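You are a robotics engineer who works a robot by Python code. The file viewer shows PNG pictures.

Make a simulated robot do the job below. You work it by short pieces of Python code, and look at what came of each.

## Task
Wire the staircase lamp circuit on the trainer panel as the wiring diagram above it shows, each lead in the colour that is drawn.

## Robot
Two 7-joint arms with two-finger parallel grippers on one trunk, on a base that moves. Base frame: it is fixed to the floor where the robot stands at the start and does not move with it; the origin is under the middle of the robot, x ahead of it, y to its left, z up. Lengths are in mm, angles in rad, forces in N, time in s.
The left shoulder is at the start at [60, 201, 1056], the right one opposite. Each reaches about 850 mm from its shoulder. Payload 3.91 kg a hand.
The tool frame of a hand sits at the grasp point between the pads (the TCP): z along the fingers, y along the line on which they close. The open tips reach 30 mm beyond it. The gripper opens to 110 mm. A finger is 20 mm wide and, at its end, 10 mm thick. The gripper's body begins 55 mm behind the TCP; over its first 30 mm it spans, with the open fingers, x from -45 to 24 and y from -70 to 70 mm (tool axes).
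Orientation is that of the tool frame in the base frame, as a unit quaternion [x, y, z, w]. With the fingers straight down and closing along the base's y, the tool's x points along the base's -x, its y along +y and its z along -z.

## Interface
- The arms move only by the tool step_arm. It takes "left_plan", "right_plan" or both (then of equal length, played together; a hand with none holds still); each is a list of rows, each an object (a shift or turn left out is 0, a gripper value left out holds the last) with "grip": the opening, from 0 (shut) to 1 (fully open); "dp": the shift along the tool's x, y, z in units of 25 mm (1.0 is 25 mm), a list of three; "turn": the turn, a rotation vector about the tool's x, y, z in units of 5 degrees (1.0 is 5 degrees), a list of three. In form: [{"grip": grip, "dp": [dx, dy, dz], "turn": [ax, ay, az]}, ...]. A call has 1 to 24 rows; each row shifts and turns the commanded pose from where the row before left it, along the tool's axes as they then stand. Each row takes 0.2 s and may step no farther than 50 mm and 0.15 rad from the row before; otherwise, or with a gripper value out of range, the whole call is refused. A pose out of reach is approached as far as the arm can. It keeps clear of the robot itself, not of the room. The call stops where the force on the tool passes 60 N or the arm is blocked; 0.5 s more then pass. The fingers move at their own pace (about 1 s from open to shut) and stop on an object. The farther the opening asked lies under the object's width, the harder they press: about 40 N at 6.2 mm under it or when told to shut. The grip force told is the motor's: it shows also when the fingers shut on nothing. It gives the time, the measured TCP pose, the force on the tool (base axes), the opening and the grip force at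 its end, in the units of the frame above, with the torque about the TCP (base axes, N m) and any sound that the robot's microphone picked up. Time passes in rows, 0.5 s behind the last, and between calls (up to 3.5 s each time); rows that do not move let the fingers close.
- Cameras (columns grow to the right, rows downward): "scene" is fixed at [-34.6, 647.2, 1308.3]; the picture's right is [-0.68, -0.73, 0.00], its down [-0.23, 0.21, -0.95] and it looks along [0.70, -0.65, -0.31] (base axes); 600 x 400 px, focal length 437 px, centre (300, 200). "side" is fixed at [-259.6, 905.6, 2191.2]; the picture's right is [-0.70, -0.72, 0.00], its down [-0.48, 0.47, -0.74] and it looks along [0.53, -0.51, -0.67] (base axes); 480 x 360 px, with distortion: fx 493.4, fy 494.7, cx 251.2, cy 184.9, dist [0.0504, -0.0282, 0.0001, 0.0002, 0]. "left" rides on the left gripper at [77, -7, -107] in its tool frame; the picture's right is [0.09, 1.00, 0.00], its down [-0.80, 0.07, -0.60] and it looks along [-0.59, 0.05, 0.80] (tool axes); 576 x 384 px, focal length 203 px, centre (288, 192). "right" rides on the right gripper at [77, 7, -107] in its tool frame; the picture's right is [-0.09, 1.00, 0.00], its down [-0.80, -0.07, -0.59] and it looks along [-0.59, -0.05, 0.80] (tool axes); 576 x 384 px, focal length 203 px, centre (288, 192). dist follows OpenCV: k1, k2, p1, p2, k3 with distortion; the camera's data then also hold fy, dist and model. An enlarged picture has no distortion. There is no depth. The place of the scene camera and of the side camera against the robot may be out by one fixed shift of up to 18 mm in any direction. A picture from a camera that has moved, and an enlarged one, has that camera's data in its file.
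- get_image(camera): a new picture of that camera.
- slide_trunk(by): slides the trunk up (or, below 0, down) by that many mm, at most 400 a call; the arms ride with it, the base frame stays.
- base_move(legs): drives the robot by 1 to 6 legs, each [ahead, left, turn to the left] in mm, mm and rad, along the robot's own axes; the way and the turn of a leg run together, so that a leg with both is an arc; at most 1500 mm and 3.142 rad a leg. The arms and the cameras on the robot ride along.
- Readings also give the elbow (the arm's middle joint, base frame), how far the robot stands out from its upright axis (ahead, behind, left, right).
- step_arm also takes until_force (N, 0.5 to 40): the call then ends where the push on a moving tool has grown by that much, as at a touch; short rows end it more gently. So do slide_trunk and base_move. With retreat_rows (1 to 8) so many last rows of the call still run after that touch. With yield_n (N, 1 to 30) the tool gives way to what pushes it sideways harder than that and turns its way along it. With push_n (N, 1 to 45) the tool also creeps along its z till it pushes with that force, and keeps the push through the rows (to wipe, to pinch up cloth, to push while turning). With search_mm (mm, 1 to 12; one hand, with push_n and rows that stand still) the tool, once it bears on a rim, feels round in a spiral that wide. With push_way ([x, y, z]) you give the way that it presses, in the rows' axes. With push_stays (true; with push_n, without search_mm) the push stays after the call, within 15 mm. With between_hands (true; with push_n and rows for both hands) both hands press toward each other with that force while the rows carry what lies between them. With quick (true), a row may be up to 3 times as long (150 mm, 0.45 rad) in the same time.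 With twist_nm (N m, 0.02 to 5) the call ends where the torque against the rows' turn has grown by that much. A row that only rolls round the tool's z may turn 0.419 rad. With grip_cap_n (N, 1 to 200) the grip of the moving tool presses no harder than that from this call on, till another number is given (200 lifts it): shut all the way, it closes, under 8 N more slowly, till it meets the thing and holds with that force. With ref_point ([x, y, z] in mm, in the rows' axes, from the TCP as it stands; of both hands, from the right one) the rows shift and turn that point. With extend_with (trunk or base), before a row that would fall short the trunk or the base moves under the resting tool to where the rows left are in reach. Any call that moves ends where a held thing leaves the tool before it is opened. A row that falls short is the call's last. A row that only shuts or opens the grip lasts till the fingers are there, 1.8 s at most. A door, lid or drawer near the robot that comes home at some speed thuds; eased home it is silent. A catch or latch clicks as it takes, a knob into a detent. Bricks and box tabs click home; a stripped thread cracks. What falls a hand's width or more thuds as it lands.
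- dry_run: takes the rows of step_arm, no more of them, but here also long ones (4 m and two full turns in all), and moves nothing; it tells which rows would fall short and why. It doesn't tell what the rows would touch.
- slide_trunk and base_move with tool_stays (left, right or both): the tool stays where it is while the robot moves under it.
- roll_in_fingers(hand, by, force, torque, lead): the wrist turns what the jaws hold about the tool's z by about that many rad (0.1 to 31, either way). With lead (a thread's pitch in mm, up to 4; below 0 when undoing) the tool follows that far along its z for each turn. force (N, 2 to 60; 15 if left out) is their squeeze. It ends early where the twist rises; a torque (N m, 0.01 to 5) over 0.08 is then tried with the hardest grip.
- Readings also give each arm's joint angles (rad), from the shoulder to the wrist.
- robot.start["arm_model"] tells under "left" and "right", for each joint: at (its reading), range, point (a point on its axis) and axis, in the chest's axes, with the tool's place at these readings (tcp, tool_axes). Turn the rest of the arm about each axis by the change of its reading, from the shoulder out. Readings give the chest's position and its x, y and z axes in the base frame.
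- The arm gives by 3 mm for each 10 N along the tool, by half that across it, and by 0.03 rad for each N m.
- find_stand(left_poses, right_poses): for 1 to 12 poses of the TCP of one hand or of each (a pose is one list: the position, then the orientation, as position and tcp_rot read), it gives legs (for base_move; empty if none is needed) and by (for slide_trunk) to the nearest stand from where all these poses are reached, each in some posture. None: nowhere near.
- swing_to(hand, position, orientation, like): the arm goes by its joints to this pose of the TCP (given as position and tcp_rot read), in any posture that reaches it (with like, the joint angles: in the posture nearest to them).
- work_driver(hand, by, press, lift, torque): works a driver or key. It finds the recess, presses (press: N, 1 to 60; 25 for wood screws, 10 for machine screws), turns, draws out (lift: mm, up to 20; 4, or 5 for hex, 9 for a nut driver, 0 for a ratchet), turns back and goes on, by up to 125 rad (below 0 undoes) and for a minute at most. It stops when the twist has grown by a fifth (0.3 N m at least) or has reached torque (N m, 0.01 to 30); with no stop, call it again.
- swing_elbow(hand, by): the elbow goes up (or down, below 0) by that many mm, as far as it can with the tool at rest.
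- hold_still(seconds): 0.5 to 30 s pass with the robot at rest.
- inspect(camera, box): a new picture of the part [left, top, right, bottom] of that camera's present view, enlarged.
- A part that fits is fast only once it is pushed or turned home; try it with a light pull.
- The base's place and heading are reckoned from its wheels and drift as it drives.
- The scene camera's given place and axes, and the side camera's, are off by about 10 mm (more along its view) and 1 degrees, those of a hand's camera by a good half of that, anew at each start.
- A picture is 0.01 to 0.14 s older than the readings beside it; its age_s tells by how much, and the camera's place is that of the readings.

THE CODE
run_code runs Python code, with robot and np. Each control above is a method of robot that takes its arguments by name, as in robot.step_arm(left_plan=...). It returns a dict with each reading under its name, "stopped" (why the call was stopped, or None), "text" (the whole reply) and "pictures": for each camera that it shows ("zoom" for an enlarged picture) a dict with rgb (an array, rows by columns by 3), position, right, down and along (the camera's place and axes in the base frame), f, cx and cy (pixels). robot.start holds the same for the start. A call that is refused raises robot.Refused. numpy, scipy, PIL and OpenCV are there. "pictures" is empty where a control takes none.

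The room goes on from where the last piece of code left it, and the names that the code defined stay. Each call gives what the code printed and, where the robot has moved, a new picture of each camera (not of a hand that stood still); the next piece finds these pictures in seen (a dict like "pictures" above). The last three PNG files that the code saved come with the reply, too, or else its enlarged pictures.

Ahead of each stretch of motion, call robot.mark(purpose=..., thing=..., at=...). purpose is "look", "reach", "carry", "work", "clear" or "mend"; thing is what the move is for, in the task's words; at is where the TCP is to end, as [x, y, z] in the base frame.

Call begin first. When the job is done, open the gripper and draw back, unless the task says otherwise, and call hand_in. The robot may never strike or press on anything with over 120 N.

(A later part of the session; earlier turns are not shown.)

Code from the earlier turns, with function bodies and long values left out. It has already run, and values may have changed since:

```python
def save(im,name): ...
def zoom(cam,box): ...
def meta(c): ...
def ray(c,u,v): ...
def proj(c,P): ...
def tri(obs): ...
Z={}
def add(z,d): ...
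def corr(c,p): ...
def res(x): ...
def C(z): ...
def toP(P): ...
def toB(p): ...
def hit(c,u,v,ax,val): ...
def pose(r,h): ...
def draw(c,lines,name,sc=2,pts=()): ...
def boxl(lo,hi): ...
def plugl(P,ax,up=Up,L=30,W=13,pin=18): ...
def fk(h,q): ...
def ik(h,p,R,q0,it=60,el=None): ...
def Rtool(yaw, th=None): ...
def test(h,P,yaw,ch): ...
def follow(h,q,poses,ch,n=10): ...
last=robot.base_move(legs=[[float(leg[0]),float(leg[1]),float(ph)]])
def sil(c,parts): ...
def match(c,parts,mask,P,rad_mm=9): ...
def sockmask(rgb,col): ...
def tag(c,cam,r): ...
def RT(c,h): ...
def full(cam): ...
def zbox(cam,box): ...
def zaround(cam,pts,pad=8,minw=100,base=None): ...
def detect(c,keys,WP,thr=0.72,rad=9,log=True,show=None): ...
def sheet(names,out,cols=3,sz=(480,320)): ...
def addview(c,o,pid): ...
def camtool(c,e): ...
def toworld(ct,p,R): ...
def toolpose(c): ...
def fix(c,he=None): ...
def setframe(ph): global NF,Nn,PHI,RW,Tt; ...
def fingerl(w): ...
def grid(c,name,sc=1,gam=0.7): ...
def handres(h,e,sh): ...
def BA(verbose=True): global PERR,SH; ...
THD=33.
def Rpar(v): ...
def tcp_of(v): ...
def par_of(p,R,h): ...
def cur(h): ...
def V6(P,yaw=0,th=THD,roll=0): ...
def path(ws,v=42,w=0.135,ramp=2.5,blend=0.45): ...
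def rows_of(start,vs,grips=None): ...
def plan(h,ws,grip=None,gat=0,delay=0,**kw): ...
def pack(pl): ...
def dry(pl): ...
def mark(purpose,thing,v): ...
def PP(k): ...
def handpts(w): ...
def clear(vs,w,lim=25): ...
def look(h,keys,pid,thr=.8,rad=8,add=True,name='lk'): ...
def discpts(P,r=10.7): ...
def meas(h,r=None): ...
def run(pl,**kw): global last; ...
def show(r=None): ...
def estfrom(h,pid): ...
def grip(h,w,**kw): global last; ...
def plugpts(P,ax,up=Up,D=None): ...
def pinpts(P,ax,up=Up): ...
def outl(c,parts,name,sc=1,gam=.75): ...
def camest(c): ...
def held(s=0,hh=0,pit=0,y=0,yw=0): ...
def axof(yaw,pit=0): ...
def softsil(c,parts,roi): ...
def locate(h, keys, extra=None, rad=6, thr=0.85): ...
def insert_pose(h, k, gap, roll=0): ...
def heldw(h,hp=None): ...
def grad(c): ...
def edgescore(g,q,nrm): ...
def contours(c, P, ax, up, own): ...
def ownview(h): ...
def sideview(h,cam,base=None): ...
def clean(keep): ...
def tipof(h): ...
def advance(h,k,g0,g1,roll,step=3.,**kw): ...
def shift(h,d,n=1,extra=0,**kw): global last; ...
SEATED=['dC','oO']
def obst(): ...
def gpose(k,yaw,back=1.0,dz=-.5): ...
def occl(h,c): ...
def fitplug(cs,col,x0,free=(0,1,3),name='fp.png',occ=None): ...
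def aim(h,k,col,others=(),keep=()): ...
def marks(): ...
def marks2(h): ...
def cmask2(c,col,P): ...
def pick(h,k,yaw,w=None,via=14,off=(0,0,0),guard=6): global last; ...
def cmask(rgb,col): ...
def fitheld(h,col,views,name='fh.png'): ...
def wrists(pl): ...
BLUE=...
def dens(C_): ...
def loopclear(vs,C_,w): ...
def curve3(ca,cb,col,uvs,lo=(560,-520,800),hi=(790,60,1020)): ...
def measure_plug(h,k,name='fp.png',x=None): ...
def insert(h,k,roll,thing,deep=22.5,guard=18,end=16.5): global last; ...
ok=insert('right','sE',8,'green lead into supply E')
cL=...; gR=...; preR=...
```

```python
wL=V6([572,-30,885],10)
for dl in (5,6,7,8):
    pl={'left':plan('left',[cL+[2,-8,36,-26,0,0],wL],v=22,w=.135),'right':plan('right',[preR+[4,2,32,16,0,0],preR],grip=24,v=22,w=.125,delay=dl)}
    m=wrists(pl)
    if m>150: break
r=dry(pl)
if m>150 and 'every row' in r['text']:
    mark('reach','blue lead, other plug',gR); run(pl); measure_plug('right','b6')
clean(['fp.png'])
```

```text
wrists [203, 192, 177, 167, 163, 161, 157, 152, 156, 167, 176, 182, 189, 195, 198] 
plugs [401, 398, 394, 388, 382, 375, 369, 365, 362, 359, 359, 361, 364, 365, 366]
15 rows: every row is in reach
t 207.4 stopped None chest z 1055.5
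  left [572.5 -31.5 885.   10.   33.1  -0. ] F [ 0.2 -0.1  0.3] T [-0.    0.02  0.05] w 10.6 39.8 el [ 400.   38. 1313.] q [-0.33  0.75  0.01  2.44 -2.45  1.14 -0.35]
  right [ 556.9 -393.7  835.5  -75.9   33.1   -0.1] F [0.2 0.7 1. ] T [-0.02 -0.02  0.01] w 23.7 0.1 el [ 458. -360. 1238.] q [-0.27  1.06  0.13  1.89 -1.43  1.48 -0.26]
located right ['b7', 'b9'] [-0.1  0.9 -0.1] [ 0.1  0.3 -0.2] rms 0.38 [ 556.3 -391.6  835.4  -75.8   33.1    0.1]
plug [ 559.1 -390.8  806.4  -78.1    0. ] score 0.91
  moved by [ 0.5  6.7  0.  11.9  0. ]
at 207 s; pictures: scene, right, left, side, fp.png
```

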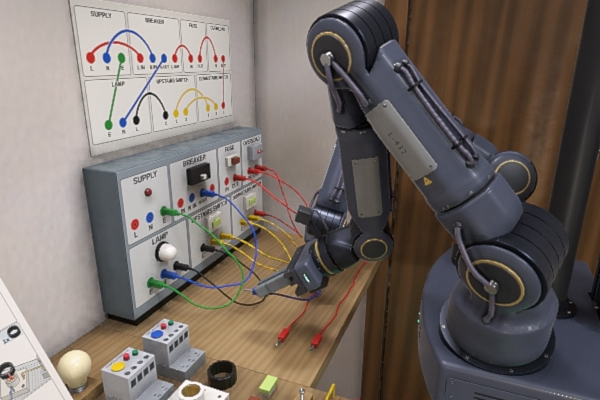

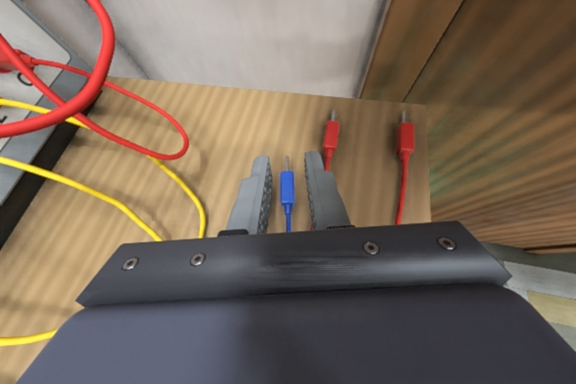

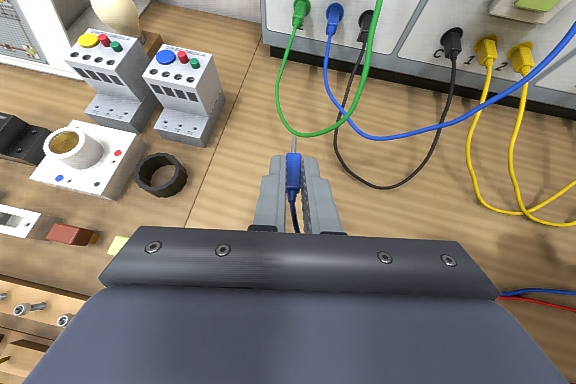

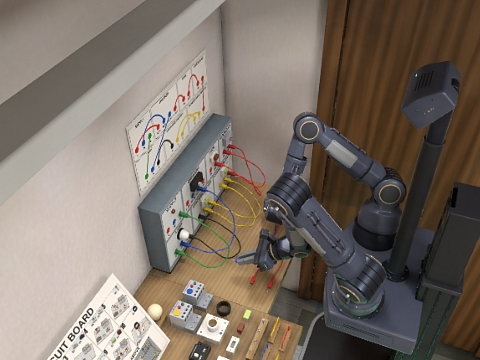

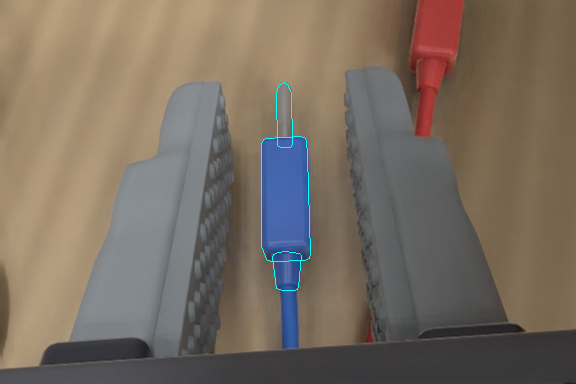

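```python
def both(mkL,mkR,first,lim=150):
    # let the second hand start as early as the wrists' distance allows
    import io,contextlib
    for dl in range(0,12):
        pl={'left':mkL(0 if first=='left' else dl),'right':mkR(0 if first=='right' else dl)}
        with contextlib.redirect_stdout(io.StringIO()): m=wrists(pl)
        if m>lim: break
    print('delay',dl); wrists(pl); return pl,m
mark('reach','blue lead, other plug',gpose('b6',-77))
if pick('right','b6',-77):
    cR=cur('right'); cL=cur('left'); iR=insert_pose('right','bNI',9,0)
    pR=plan('right',[cR+[-2,14,45,14,0,0],V6([575,-290,1030],-18),iR+[-75,-12,28,-2,0,0],iR+[-22,0,2,0,0,0],iR],v=30,w=.13,blend=.45)
    pL=plan('left',[V6([575,-25,985],5),V6([620,35,1030],4)],v=18,w=.1,blend=.45,delay=1)
    pl={'right':pR,'left':pL}; m=wrists(pl); r=dry(pl); print(clear(pR['vs'],11),loopclear(pR['vs'],BLUE,11))
    if m>150 and 'every row' in r['text']:
        mark('carry','blue lead to breaker N IN',insert_pose('right','bNI',-18,0)); run(pl)
        aim('right','bNI','blue',['left'])
```

```text
clear {'bench': (1.1, 3)}
t 209.9 stopped None chest z 1055.5
  left [572.6 -31.4 884.8  10.   33.1  -0. ] F [0.6 0.6 0.2] T [ 0.   -0.02  0.03] w 10.6 39.8 el [ 400.   38. 1313.] q [-0.33  0.75  0.01  2.44 -2.45  1.14 -0.35]
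  right [ 558.4 -390.7  805.2  -77.2   33.    -0.2] F [1.9 1.1 2.6] T [-0.01  0.   -0.02] w 10.8 39.8 el [ 480. -352. 1210.] q [-0.26  1.16  0.11  1.83 -1.44  1.46 -0.22]
located right ['b7', 'b9'] [-0.1  0.7  0.3] [-0.2  0.2 -0.4] rms 0.4 [ 558.5 -389.8  804.6  -77.1   32.8   -0. ]
right held [ 1.6  1.6  0.2 -0.   0.5] score 21.03 tip [ 565.9 -423.6  806.4] axis [ 0.214 -0.977  0.007]
wrists [202, 189, 174, 165, 162, 163, 170, 181, 191, 198, 200, 199, 195, 190, 192, 204, 215, 218] 
plugs [365, 359, 348, 335, 322, 310, 299, 289, 277, 265, 252, 240, 225, 211, 206, 215, 224, 228]
18 rows: every row is in reach
{'bench': (4.6, 0), 'plug_bNO': (17.5, 17), 'brk': (22.9, 17)} [105, 120, 129, 135, 139, 141, 148, 155, 140, 120, 97, 73, 54, 42, 26, 20, 23, 23]
t 214.5 stopped None chest z 1054.5
  left [ 618.5   37.1 1030.     4.    32.9   -0.2] F [ 0.9  0.5 -1.3] T [-0.03  0.03  0.  ] w 10.6 39.8 el [ 224.  128. 1375.] q [-0.26  0.13 -0.12  2.29 -2.22  0.46 -1.03]
  right [ 753.2 -148.7 1003.4    0.6   33.5   -0.1] F [0.1 0.3 0. ] T [-0.01  0.    0.01] w 10.7 40.5 el [ 414. -375. 1297.] q [-0.35  0.84  0.32  1.6  -1.86  0.83 -1.35]
located right ['sL', 'sN', 'bLI', 'bNI', 'bLO', 'fI'] [ 0.5 -0.2  0.2] [-0.9 -0.5 -0.9] rms 0.27 [ 753.6 -147.5 1003.2    0.5   33.5   -0. ]
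located left ['sL', 'sN', 'bLI', 'bNI'] [ 0.1  0.5 -0.1] [ 1.   0.5 -0.1] rms 0.24 [ 619.1   36.7 1029.6    3.9   32.8   -0.4]
right held [1.7 1.4 0.2 0.1 0.5] score 23.8 tip [ 788.4 -147.5 1004.4] axis [ 1.     0.001 -0.006]
  tip-socket bNI [-9.9 -0.9 -0.7]
at 215 s; pictures: scene, right, left, side, fh.png
```

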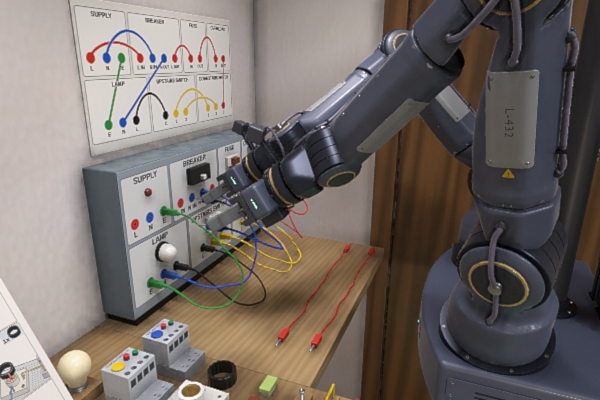

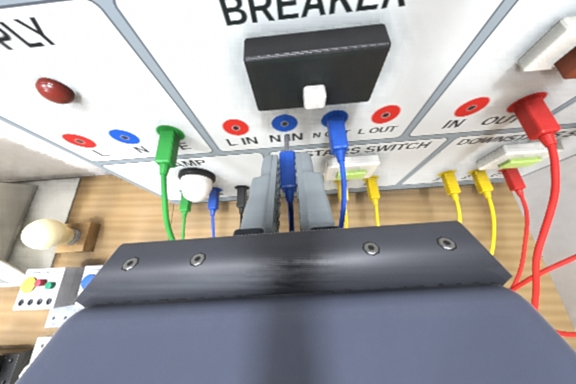

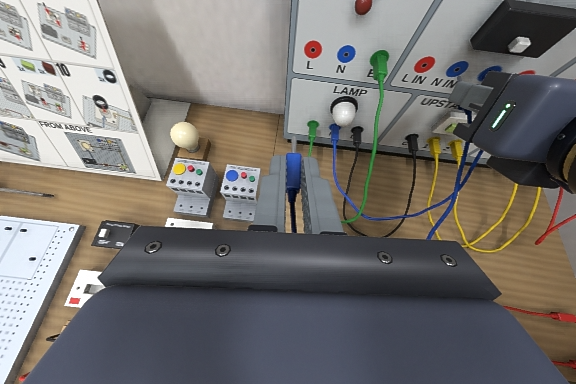

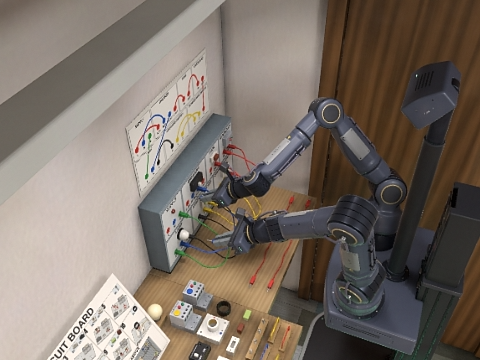

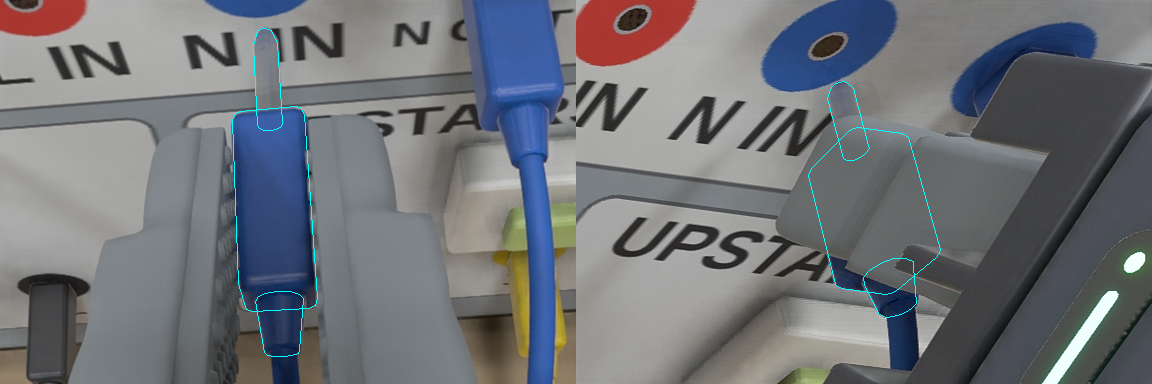

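```python
ok=insert('right','bNI',0,'blue lead into breaker N IN')
if ok:
    cR=cur('right'); gR=gpose('b7',-78); preR=gR+[-2,3,28,0,0,0]; iL=insert_pose('left','sN',9,10)
    def mk(): return {'right':plan('right',[cR+[-85,-6,48,0,0,0],V6([560,-340,1030],-25),V6([525,-435,890],-68),preR],grip=23,gat=7,v=42,w=.13,blend=.48),'left':plan('left',[iL+[-60,8,18,1,0,-3],iL+[-22,0,1,0,0,0],iL],v=22,delay=5)}
    pl=mk(); m=wrists(pl); r=dry(pl); print(clear(pl['right']['vs'][2:],22),clear(pl['left']['vs'],11))
    if m>150 and 'every row' in r['text']:
        mark('clear','blue lead',preR); grip('right',21)
        pl=mk(); mark('carry','blue lead to supply N',insert_pose('left','sN',-18,10)); run(pl)
        measure_plug('right','b7'); aim('left','sN','blue',['scene'],keep=['fp.png'])
```

```text
t 217.1 stopped None chest z 1054.5
  left [ 620.3   35.7 1029.5    4.    33.1   -0.3] F [-0.1  0.4 -0.5] T [0.02 0.01 0.01] w 10.6 40.1 el [ 221.  129. 1372.] q [-0.26  0.13 -0.12  2.29 -2.22  0.46 -1.03]
  right [ 781.7 -146.6 1003.7    0.3   33.2    0.1] F [-1.  -0.8  0.5] T [ 0.   -0.04 -0.06] w 10.7 39.3 el [ 426. -371. 1288.] q [-0.34  0.88  0.3   1.5  -1.84  0.79 -1.41]
   ['heard: snap']
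  tip-socket [18.2 -0.2  0. ] OK
wrists [233, 219, 204, 205, 217, 231, 243, 249, 251, 251, 250, 255, 265, 276, 285, 289] 
plugs [241, 228, 216, 229, 256, 287, 319, 351, 380, 404, 427, 454, 481, 504, 515, 519]
16 rows: every row is in reach
{} {'plug_sE': (16.0, 13)}
t 217.8 stopped None chest z 1054.5
  left [ 620.    34.2 1030.7    4.    33.    -0.3] F [ 0.7  0.1 -0.2] T [ 0.02 -0.03 -0.02] w 10.6 40.2 el [ 221.  129. 1377.] q [-0.26  0.13 -0.12  2.3  -2.22  0.46 -1.03]
  right [ 779.4 -147.1 1003.4    0.5   33.2    0. ] F [-0.6 -0.4  0.1] T [-0.03 -0.03 -0.01] w 20.9 0.0 el [ 426. -372. 1288.] q [-0.35  0.88  0.3   1.5  -1.84  0.79 -1.4 ]
t 221.5 stopped None chest z 1053.5
  left [ 752.9  -12.6 1003.7    0.3   32.9   10.2] F [ 0.4 -0.3  0.7] T [-0.    0.02 -0.01] w 10.6 39.7 el [ 350.   65. 1342.] q [-0.32  0.56 -0.14  1.85 -2.1   0.49 -1.26]
  right [ 527.5 -445.   834.7  -78.3   33.2    0.3] F [ 0.5 -0.  -0.1] T [0.04 0.02 0.01] w 22.7 0.0 el [ 456. -392. 1250.] q [-0.19  0.99  0.09  2.04 -1.5   1.42 -0.18]
located right ['b9'] [ 0.9 -0.6  0. ] [-0.1 -0.2  0.3] rms 0.44 [ 528.2 -445.3  833.7  -78.3   33.1    0.5]
plug [ 527.8 -449.2  806.5  -89.9    0. ] score 0.98
  moved by [-0.5  0.2  0.   0.1  0. ]
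located left ['sL', 'sN', 'bLI'] [-0.2  0.7  0.5] [-0.  -0.2  0.3] rms 0.31 [ 753.3  -11.6 1004.4    0.3   32.5   10.1]
left held [ 2.3  0.5  0.9  0.  -0.2] score 24.14 tip [ 788.6  -11.6 1005.8] axis [1.    0.004 0.025]
  tip-socket sN [-9.6 -0.   0.7]
at 221 s; pictures: scene, right, left, side, fp.png, fh.png
```

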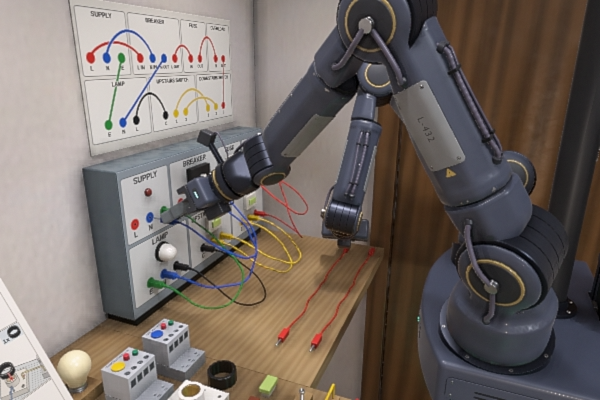

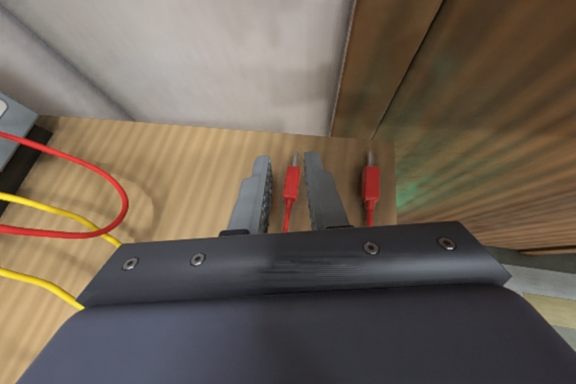

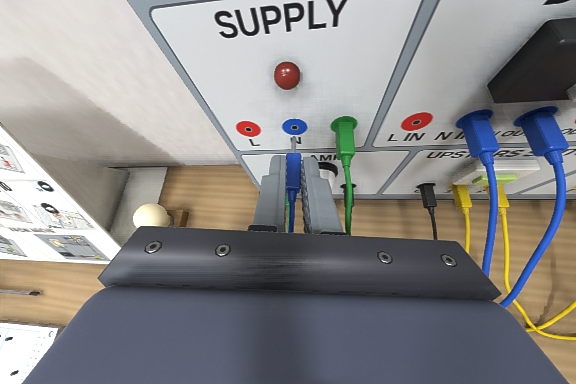

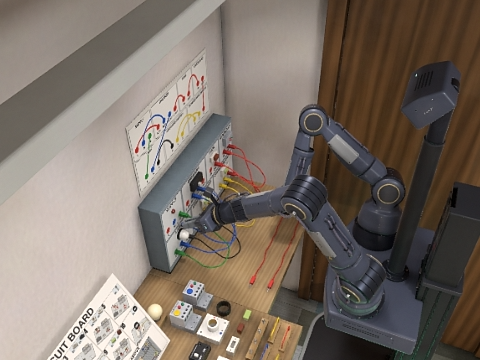

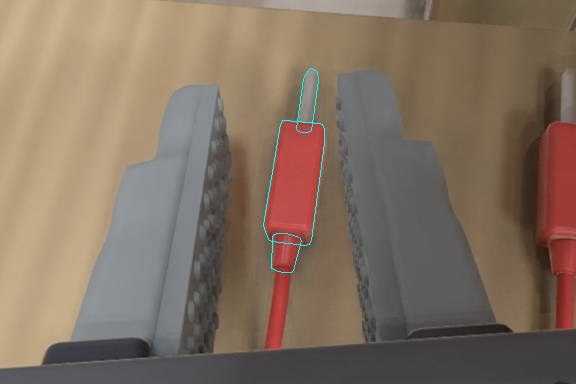

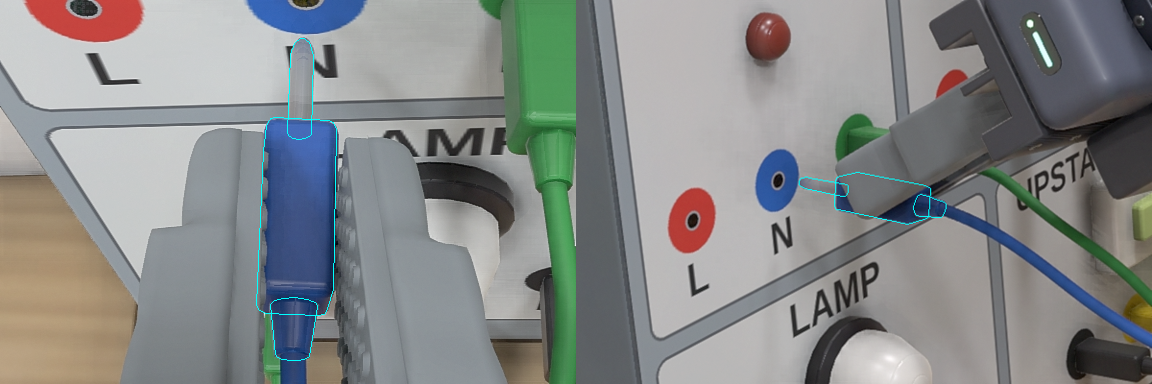

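```python
ok=insert('left','sN',10,'blue lead into supply N')
if ok:
    mark('clear','blue lead',cur('left')); grip('left',21)
    mark('reach','red lead (breaker L OUT to fuse IN)',gpose('b7',-80))
    if pick('right','b7',-80):
        cR=cur('right'); cL=cur('left'); wR=V6([575,-388,888],-12); gL=gpose('a7',76); preL=gL+[-2,-4,28,0,0,0]
        pl,m=both(lambda d:plan('left',[cL+[-90,4,48,0,0,0],V6([550,5,1030],15,THD,3),V6([522,-22,890],60),preL],grip=24,gat=7,v=40,w=.13,blend=.48,delay=d),
                  lambda d:plan('right',[cR+[4,10,36,24,0,0],wR],v=22,w=.135),'right')
        r=dry(pl); print(clear(pl['left']['vs'][2:],22))
        if m>150 and 'every row' in r['text']:
            mark('reach','red lead, other plug',gL); run(pl); measure_plug('left','a7')
clean(['fp.png','fh.png'])
```

```text
t 224.1 stopped None chest z 1053.5
  left [ 780.7  -12.3 1005.5   -0.1   33.9   10.1] F [-1.2 -0.   1.2] T [ 0.03 -0.07 -0.05] w 10.6 40.5 el [ 365.   57. 1336.] q [-0.33  0.62 -0.18  1.73 -1.96  0.43 -1.4 ]
  right [ 528.  -445.1  833.4  -78.2   33.1    0.2] F [0.6 0.5 0.1] T [ 0.01 -0.01 -0.01] w 22.7 0.1 el [ 458. -393. 1250.] q [-0.19  0.99  0.09  2.04 -1.5   1.42 -0.18]
   ['heard: snap']
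  tip-socket [17.8 -0.8  0.9] OK
t 224.8 stopped None chest z 1053.5
  left [ 778.8  -12.9 1004.7   -0.1   33.9   10.1] F [-0.2 -0.7  0.2] T [-0.   -0.01  0.  ] w 20.8 0.0 el [ 365.   57. 1336.] q [-0.33  0.62 -0.17  1.73 -1.96  0.43 -1.39]
  right [ 528.1 -445.4  833.4  -78.2   33.1    0.2] F [ 0.9 -0.1 -0.5] T [ 0.01 -0.03  0.  ] w 22.7 0.1 el [ 458. -393. 1250.] q [-0.19  0.99  0.09  2.04 -1.5   1.42 -0.18]
  clear {'bench': (1.2, 3)}
t 228.1 stopped None chest z 1053.5
  left [ 778.7  -12.9 1005.    -0.1   33.9   10.1] F [-1.  -0.5 -0.2] T [-0.04  0.01  0.02] w 20.8 0.0 el [ 365.   61. 1335.] q [-0.33  0.62 -0.17  1.73 -1.96  0.43 -1.39]
  right [ 526.4 -448.2  807.5  -79.7   32.7   -0.5] F [-0.8 -0.8  1.8] T [-0.07 -0.01 -0.02] w 10.6 40.1 el [ 470. -388. 1226.] q [-0.18  1.08  0.06  1.99 -1.51  1.41 -0.15]
located right ['b9'] [ 0.1  0.5 -0.3] [ 0.1 -0.1 -0.1] rms 0.23 [ 527.1 -447.7  807.2  -79.6   32.8   -0.4]
right held [ 2.2 -0.8 -0.1 -0.1  0.1] score 23.92 tip [ 533.6 -482.4  806.5] axis [ 0.179 -0.984  0.003]
delay 0
wrists [314, 317, 323, 321, 314, 305, 284, 262, 241, 219, 195, 175, 162, 160, 165, 167] 
plugs [537, 528, 514, 497, 479, 461, 441, 421, 402, 387, 378, 372, 368, 364, 363, 362]
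16 rows: every row is in reach
{}
t 231.7 stopped None chest z 1055.9
  left [526.4 -30.9 835.4  75.7  33.    0.3] F [-0.4 -0.1 -0.1] T [-0.02 -0.02  0.01] w 23.7 0.1 el [ 428.  -95. 1252.] q [-0.62  1.13 -0.04  1.84 -1.14  1.36 -0.26]
  right [ 573.9 -389.4  887.1  -12.1   32.7    0.2] F [-0.2  1.5 -0.5] T [-0.02  0.02 -0.01] w 10.6 40.2 el [ 384. -442. 1314.] q [-0.14  0.66 -0.07  2.48 -2.67  1.09 -0.34]
located left ['a9'] [-0.1 -0.9 -0.3] [-0.2 -0.1  0.2] rms 0.37 [526.2 -31.5 835.2  75.7  32.9   0.2]
plug [528.4 -27.5 806.7  90.5   0. ] score 0.95
  moved by [0.2 0.6 0.  0.5 0. ]
at 232 s; pictures: scene, right, left, side, fh.png, fp.png
```

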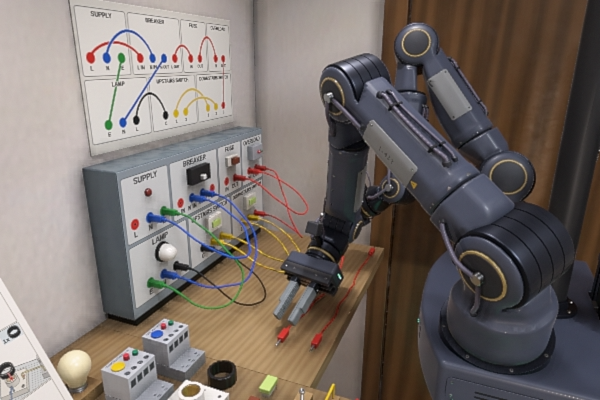

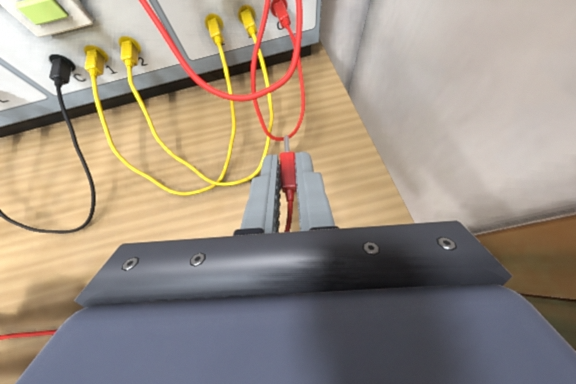

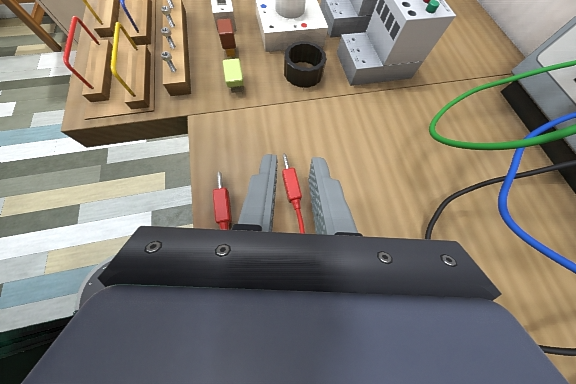

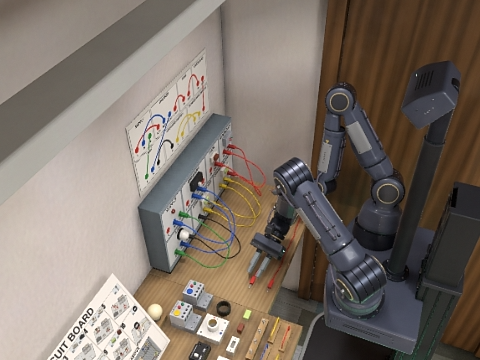

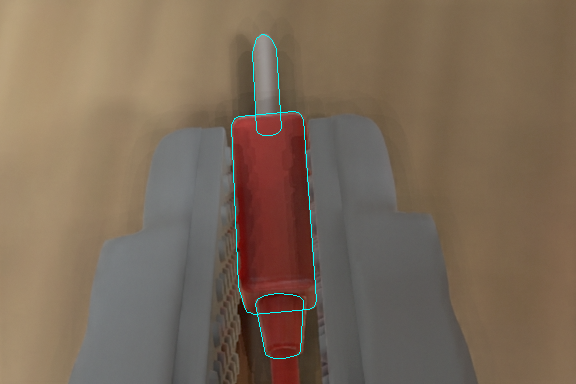

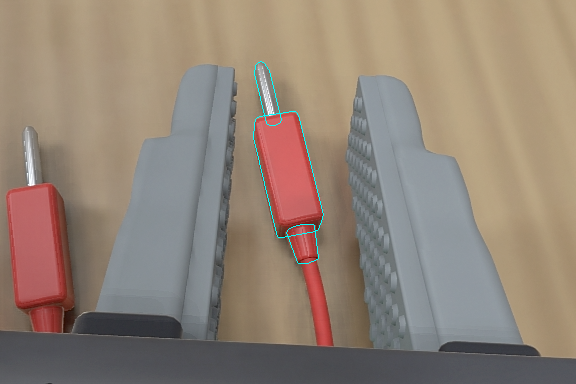

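```python
if pick('left','a7',78):
    cR=cur('right'); cL=cur('left'); iR=insert_pose('right','fI',9,-4)
    pl,m=both(lambda d:plan('left',[cL+[4,-10,45,-25,0,0],V6([570,-60,1000],12),V6([612,-85,1040],3)],v=26,w=.135,blend=.45,delay=d),
              lambda d:plan('right',[V6([568,-380,1020],-8),iR+[-80,-12,32,-1,0,0],iR+[-22,0,2,0,0,0],iR],v=26,w=.12,blend=.45,delay=d+1),'left')
    r=dry(pl); print(clear(pl['right']['vs'],11))
    if m>150 and 'every row' in r['text']:
        mark('carry','red lead to fuse IN',insert_pose('right','fI',-18,-4)); run(pl)
        aim('right','fI','red',['left'])
```

```text
clear {'bench': (1.4, 3)}
t 234.7 stopped None chest z 1055.9
  left [529.2 -31.1 806.4  78.4  33.3  -0.2] F [ 1.  -0.3  0.5] T [ 0.01  0.02 -0.01] w 10.6 39.9 el [ 446. -103. 1225.] q [-0.59  1.22 -0.06  1.78 -1.13  1.34 -0.22]
  right [ 573.9 -389.5  887.1  -12.2   32.7    0.2] F [-0.1 -0.2  0.5] T [ 0.01 -0.02 -0.03] w 10.6 39.5 el [ 384. -442. 1314.] q [-0.14  0.66 -0.07  2.48 -2.67  1.09 -0.34]
located left ['a9'] [-0.1 -0.2 -0.1] [-0.  -0.   0.1] rms 0.1 [529.3 -30.1 806.7  78.4  33.   -0.3]
left held [ 3.6 -0.1  0.6  0.2  0.4] score 21.66 tip [537.1   5.7 807. ] axis [0.209 0.978 0.011]
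delay 0
wrists [183, 176, 173, 180, 190, 201, 207, 210, 211, 214, 216, 213, 217, 226, 235, 238] 
plugs [370, 367, 363, 360, 356, 350, 338, 320, 300, 280, 261, 242, 237, 242, 250, 253]
16 rows: every row is in reach
{'plug_fO': (17.7, 15)}
t 238.2 stopped None chest z 1055.0
  left [ 613.5  -82.5 1038.2    2.8   33.5   -0.2] F [ 0.1 -0.4 -0.3] T [-0.01 -0.01 -0.02] w 10.5 39.9 el [ 259.   79. 1381.] q [-0.63  0.3  -0.09  2.22 -1.86  0.69 -1.1 ]
  right [ 754.8 -291.1 1004.2    0.2   33.1   -4. ] F [-0.2 -0.6 -0.9] T [0.   0.01 0.02] w 10.6 39.9 el [ 360. -410. 1338.] q [-0.35  0.61 -0.06  1.81 -2.01  0.5  -1.23]
located right ['bLI', 'bLO', 'fI'] [-0.  -0.1  1. ] [ 0.6 -0.1 -0.1] rms 0.38 [ 754.9 -290.2 1004.6    0.2   33.    -3.8]
located left ['sL', 'bLI', 'bLO', 'fI'] [-0.3  0.7  0.1] [0.4 0.2 0. ] rms 0.28 [ 613.2  -81.5 1038.     2.7   33.3   -0.2]
right held [ 2.6 -1.6 -0.   0.   0.4] score 26.17 tip [ 790.6 -290.5 1003.1] axis [ 1.    -0.003  0.   ]
  tip-socket fI [-7.6  1.4 -2.1]
at 238 s; pictures: scene, right, left, side, fh.png
```

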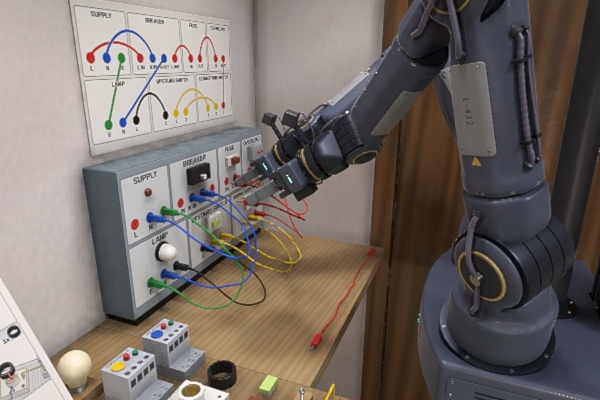

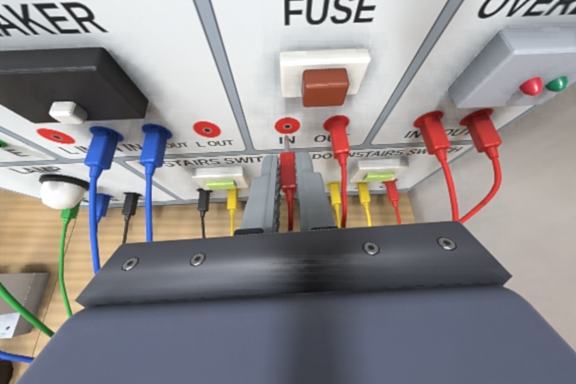

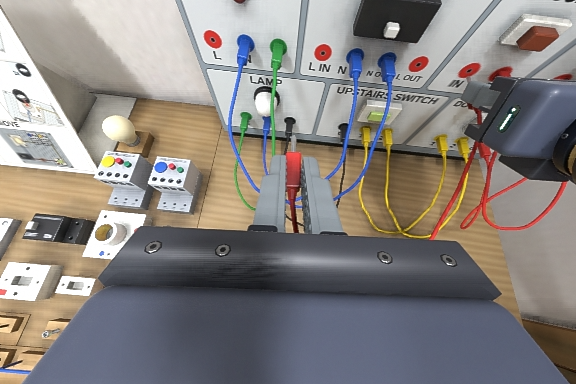

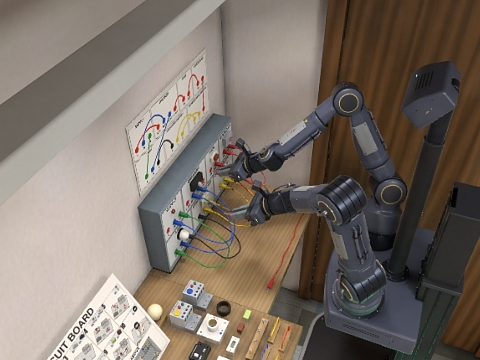

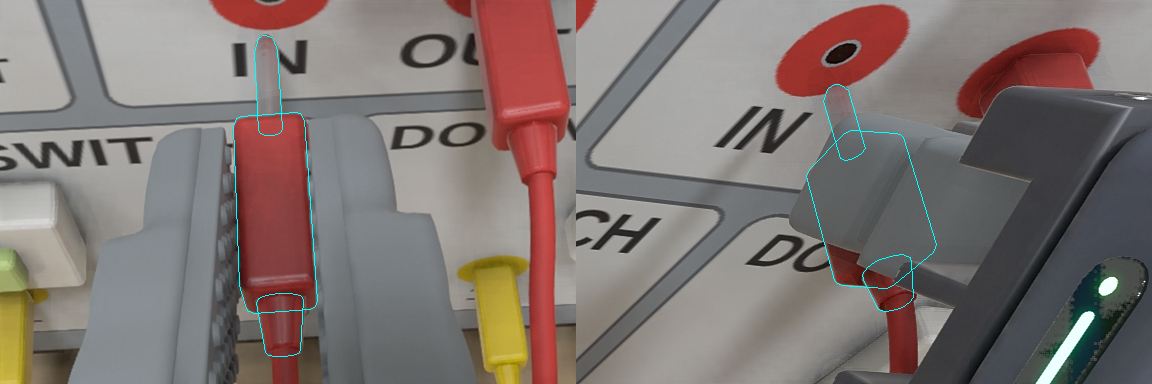

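```python
ok=insert('right','fI',-4,'red lead into fuse IN')
if ok:
    cR=cur('right'); gR=gpose('b9',-84); preR=gR+[0,3,28,0,0,0]; iL=insert_pose('left','bLO',9,0)
    def mk():
        return both(lambda d:plan('left',[iL+[-70,20,26,1,0,0],iL+[-22,0,1,0,0,0],iL],v=26,delay=d+4),
                    lambda d:plan('right',[cR+[-88,-4,48,0,0,0],V6([540,-420,1030],-30),V6([465,-448,890],-75),preR],grip=23,gat=7,v=42,w=.13,blend=.48),'right',165)
    pl,m=mk(); r=dry(pl); print(clear(pl['right']['vs'][2:],22),clear(pl['left']['vs'],11))
    if m>150 and 'every row' in r['text']:
        mark('clear','red lead',preR); grip('right',21)
        pl,m=mk(); mark('carry','red lead to breaker L OUT',insert_pose('left','bLO',-18,0)); run(pl)
        measure_plug('right','b9'); aim('left','bLO','red',['scene'],keep=['fp.png'])
```

```text
t 240.8 stopped None chest z 1055.0
  left [ 614.   -82.5 1037.9    2.7   33.4   -0.2] F [-0.6 -0.3  0.8] T [-0.   -0.01 -0.02] w 10.5 40.3 el [ 261.   79. 1379.] q [-0.63  0.3  -0.1   2.21 -1.86  0.69 -1.1 ]
  right [ 781.1 -292.5 1006.9    0.1   33.    -3.9] F [-2.2 -2.2  3. ] T [-0.04 -0.1  -0.06] w 10.6 40.3 el [ 377. -404. 1334.] q [-0.35  0.66 -0.08  1.71 -1.95  0.47 -1.3 ]
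   ['heard: snap']
  tip-socket [18.5 -0.9  0.2] OK
delay 4
wrists [253, 239, 221, 212, 212, 217, 221, 220, 213, 199, 181, 173, 174, 188, 202, 205, 205, 211, 214] 
plugs [267, 254, 239, 244, 262, 288, 315, 337, 351, 356, 354, 356, 362, 374, 382, 387, 393, 403, 406]
19 rows: every row is in reach
{} {'plug_bNO': (17.3, 18)}
t 241.6 stopped None chest z 1055.0
  left [ 613.4  -82.5 1038.2    2.7   33.3   -0.2] F [ 0.8 -1.   0.4] T [ 0.03 -0.01  0.02] w 10.5 40.2 el [ 260.   77. 1378.] q [-0.63  0.3  -0.09  2.22 -1.86  0.69 -1.1 ]
  right [ 779.8 -292.3 1006.8    0.2   33.3   -4.2] F [ 0.4  0.2 -0.2] T [ 0.01 -0.04 -0.04] w 20.8 0.1 el [ 372. -407. 1330.] q [-0.35  0.65 -0.09  1.71 -1.94  0.46 -1.32]
delay 4
wrists [252, 238, 221, 212, 212, 217, 221, 220, 213, 199, 181, 173, 174, 188, 202, 205, 205, 211, 214] 
plugs [266, 253, 239, 244, 262, 288, 315, 337, 351, 356, 354, 356, 362, 374, 382, 387, 393, 403, 406]
t 245.7 stopped None chest z 1055.0
  left [ 752.  -227.4 1005.3    0.6   33.7   -0. ] F [0.7 0.3 0.2] T [-0.01 -0.01  0.02] w 10.5 40.0 el [ 384.  -44. 1315.] q [-0.64  0.85 -0.04  1.55 -1.66  0.67 -1.31]
  right [ 462.  -451.6  833.   -84.1   33.    -0.1] F [-0.4  0.1  0.2] T [ 0.03 -0.01  0.  ] w 22.9 0.1 el [ 439. -339. 1267.] q [-0.42  0.99 -0.12  2.18 -1.32  1.24 -0.03]
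located right [] [0. 0. 0.] [0. 0. 0.] rms 0.0 [ 462.  -451.8  832.7  -84.1   32.8    0. ]
plug [ 461.8 -456.8  806.6  -90.7    0. ] score 0.99
  moved by [ 0.  -0.5  0.  -0.7  0. ]
located left ['bLI', 'bLO'] [-0.7  0.4  0.5] [0.7 0.2 0.1] rms 0.41 [ 752.1 -226.8 1005.3    0.5   33.5   -0.1]
left held [ 3.5 -0.   0.2 -0.  -0.3] score 25.4 tip [ 788.6 -226.3 1005.1] axis [ 1.     0.013 -0.005]
  tip-socket bLO [-9.6  0.3 -0. ]
at 246 s; pictures: scene, right, left, side, fp.png, fh.png
```

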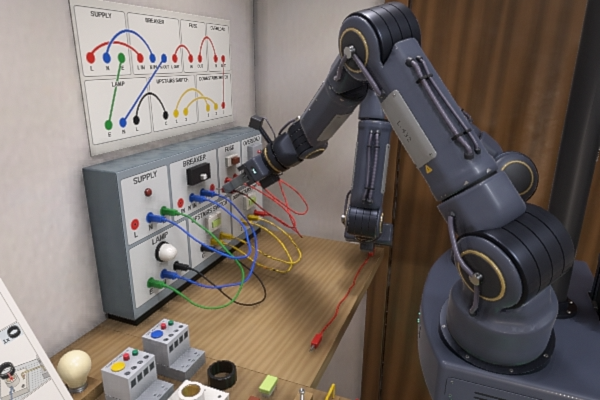

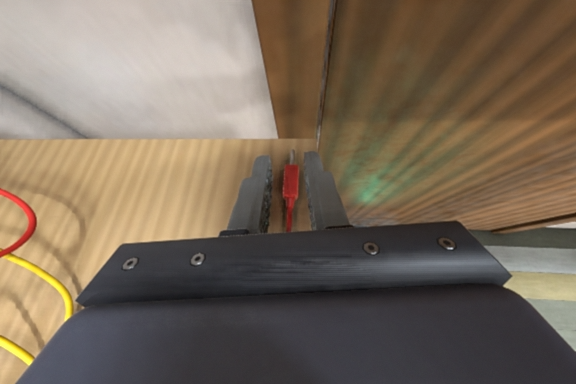

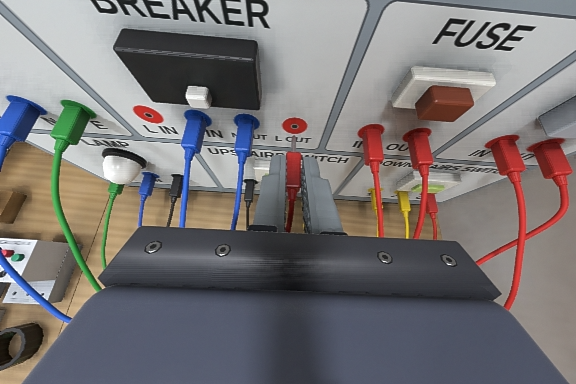

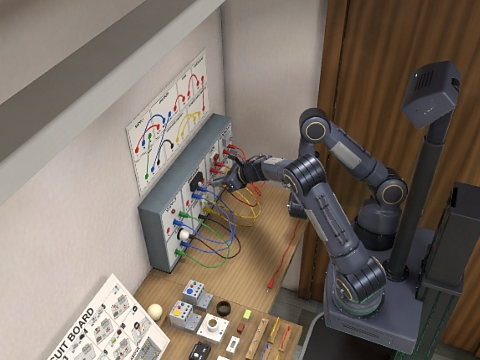

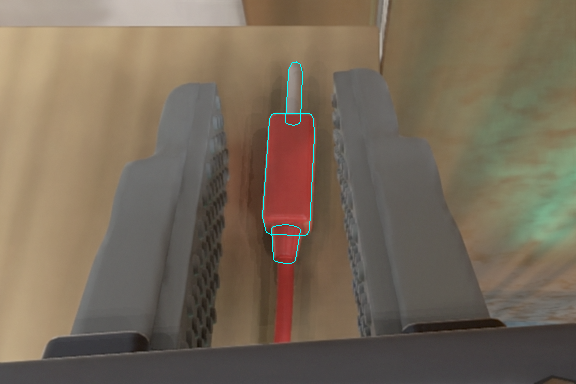

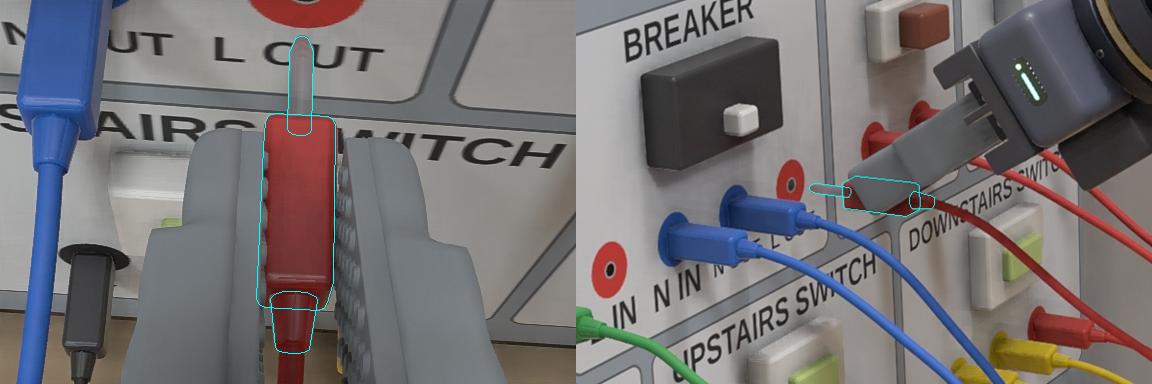

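```python
ok=insert('left','bLO',0,'red lead into breaker L OUT')
if ok:
    mark('clear','red lead',cur('left')); grip('left',21)
    mark('reach','red lead (supply L to breaker L IN)',gpose('b9',-85))
    if pick('right','b9',-85):
        cR=cur('right'); cL=cur('left'); wR=V6([575,-382,890],-8); gL=gpose('a9',86); preL=gL+[0,-2,28,0,0,0]
        pl,m=both(lambda d:plan('left',[cL+[-90,6,48,0,0,0],V6([550,-50,1040],20),V6([468,-28,890],72),preL],grip=23,gat=7,v=42,w=.13,blend=.48,delay=d),
                  lambda d:plan('right',[cR+[22,14,40,22,0,0],wR],v=24,w=.135),'right')
        r=dry(pl); print(clear(pl['left']['vs'][2:],22))
        if m>150 and 'every row' in r['text']:
            mark('reach','red lead, other plug',gL); run(pl); measure_plug('left','a9')
clean(['fp.png','fh.png'])
```

```text
t 248.2 stopped None chest z 1055.0
  left [ 778.7 -226.2 1005.4   -0.    33.1    0. ] F [1.1 0.7 1.5] T [-0.02 -0.08  0.  ] w 10.5 39.9 el [ 396.  -44. 1307.] q [-0.61  0.89 -0.05  1.46 -1.64  0.64 -1.37]
  right [ 462.5 -452.6  833.   -84.1   32.9   -0.1] F [-0.4 -0.6 -1.2] T [0.01 0.01 0.02] w 22.9 0.1 el [ 439. -339. 1267.] q [-0.42  0.99 -0.12  2.18 -1.32  1.24 -0.04]
   ['heard: snap']
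  tip-socket [16.9  0.7  0.4] OK
t 249.1 stopped None chest z 1055.0
  left [ 776.9 -228.5 1004.4   -0.3   33.2    0.1] F [-0.2 -0.6  0.2] T [-0.02 -0.   -0.01] w 21.0 0.1 el [ 395.  -44. 1306.] q [-0.61  0.89 -0.05  1.47 -1.65  0.64 -1.37]
  right [ 460.9 -450.2  833.1  -84.1   33.    -0.1] F [ 0.7  0.1 -0.5] T [0.   0.   0.02] w 22.9 0.0 el [ 439. -339. 1267.] q [-0.42  0.99 -0.12  2.18 -1.32  1.24 -0.04]
  clear {'bench': (1.3, 3)}
t 251.3 stopped None chest z 1055.0
  left [ 777.2 -228.3 1004.7   -0.3   33.2    0.1] F [0.  0.5 0.2] T [-0.   -0.03 -0.01] w 21.0 0.0 el [ 395.  -44. 1306.] q [-0.61  0.89 -0.05  1.47 -1.64  0.64 -1.37]
  right [ 461.1 -455.6  807.2  -84.8   33.3   -0.1] F [-0.3 -0.3 -0.4] T [-0.02 -0.01  0.05] w 10.8 40.3 el [ 455. -329. 1248.] q [-0.39  1.07 -0.14  2.15 -1.35  1.2   0.02]
located right [] [0. 0. 0.] [0. 0. 0.] rms 0.0 [ 461.  -455.8  806.5  -84.8   33.3    0.1]
right held [ 0.4  0.4  1.1 -0.   0.6] score 23.72 tip [ 463.7 -489.1  807.4] axis [ 0.081 -0.997  0.014]
delay 11
wrists [247, 247, 248, 252, 256, 260, 263, 265, 266, 265, 265, 261, 252, 242, 238, 240, 247, 254, 252, 240, 222, 201, 181, 163, 151, 144, 145, 151, 153] 
plugs [434, 425, 410, 394, 378, 361, 344, 327, 310, 292, 282, 275, 267, 258, 261, 274, 294, 317, 337, 349, 355, 357, 358, 360, 363, 366, 366, 365, 365]
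29 rows: every row is in reach
{'panel': (10.0, 0), 'brk': (12.0, 8), 'plug_bNO': (12.6, 0), 'plug_bLO': (2.3, 8)}
at 251 s; pictures: scene, right, left, side, fh.png
```

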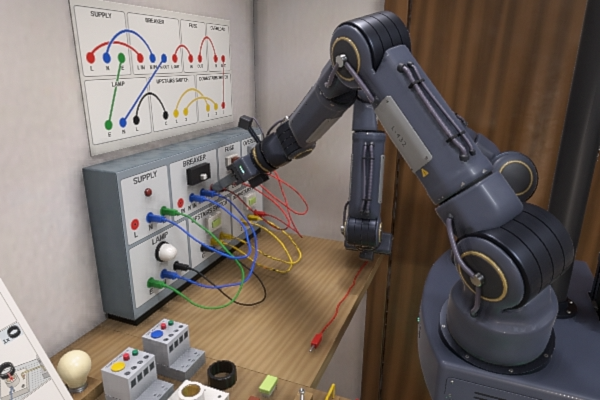

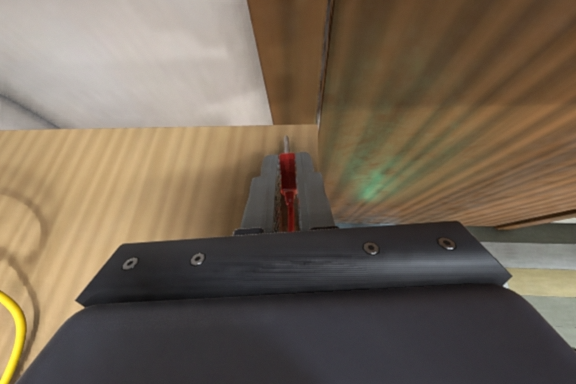

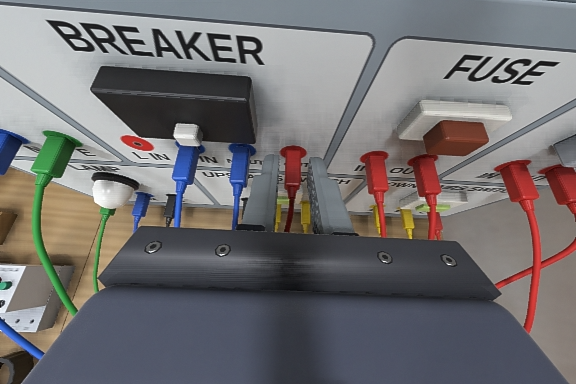

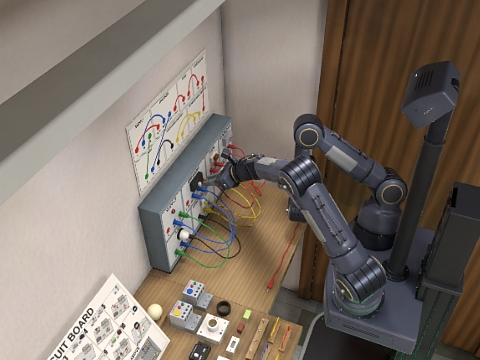

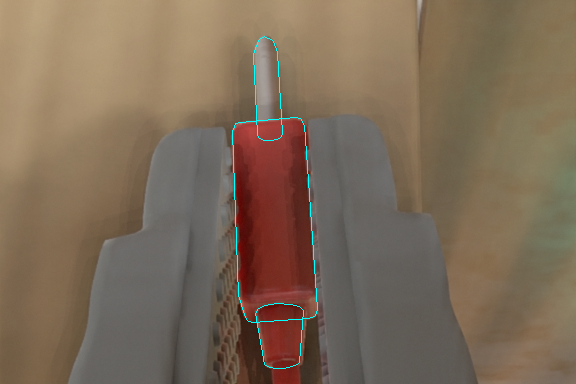

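```python
wR=V6([576,-385,890],-2)
pl,m=both(lambda d:plan('left',[cL+[-90,6,48,0,0,0],V6([550,-50,1040],20),V6([470,-26,890],75),preL],grip=23,gat=7,v=42,w=.13,blend=.48,delay=d),
          lambda d:plan('right',[cR+[22,14,40,22,0,0],wR],v=24,w=.135),'right')
r=dry(pl); print(clear(pl['left']['vs'][2:],22))
if m>150 and 'every row' in r['text']:
    mark('reach','red lead, other plug',gL); run(pl); measure_plug('left','a9')
clean(['fp.png'])
```

```text
delay 0
wrists [246, 242, 237, 231, 227, 229, 233, 232, 226, 219, 212, 201, 188, 176, 169, 168, 171, 173] 
plugs [431, 413, 387, 370, 363, 364, 370, 375, 375, 371, 366, 363, 363, 366, 369, 370, 369, 368]
18 rows: every row is in reach
{}
t 254.7 stopped stopped in row 15 (right hand): the arm was blocked (forearm on something outside); the commanded pose is now the measured one chest z 1053.8
  left [496.2 -35.2 941.8  56.6  32.9  -0.2] F [ 0.2  0.  -0.3] T [ 0.03 -0.03 -0.02] w 22.6 0.1 el [ 328.  -55. 1346.] q [-0.86  0.75 -0.08  2.17 -1.21  1.32 -0.43]
  right [ 574.1 -385.3  891.5   -2.2   33.    -0.1] F [-0.6  0.8 -0.8] T [-0.04 -0.01  0.03] w 10.8 40.1 el [ 363. -523. 1302.] q [ 0.27  0.6   0.25  2.5  -2.87  1.03 -0.58]
   ['the right forearm leant on something, up to 35 N', 'stops so far: 1', 'stopped in row 15 (right hand): the arm was blocked (forearm on something outside); the commanded pose is now the measured one']
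located left [] [0. 0. 0.] [0. 0. 0.] rms 0.0 [496.8 -34.4 942.1  56.5  32.7  -0.3]
plug [461.6 -80.1 806.6 143.8   0. ] score 0.36
  moved by [ -4.  -45.2   0.   53.8   0. ]
at 255 s; pictures: scene, right, left, side, fp.png
```

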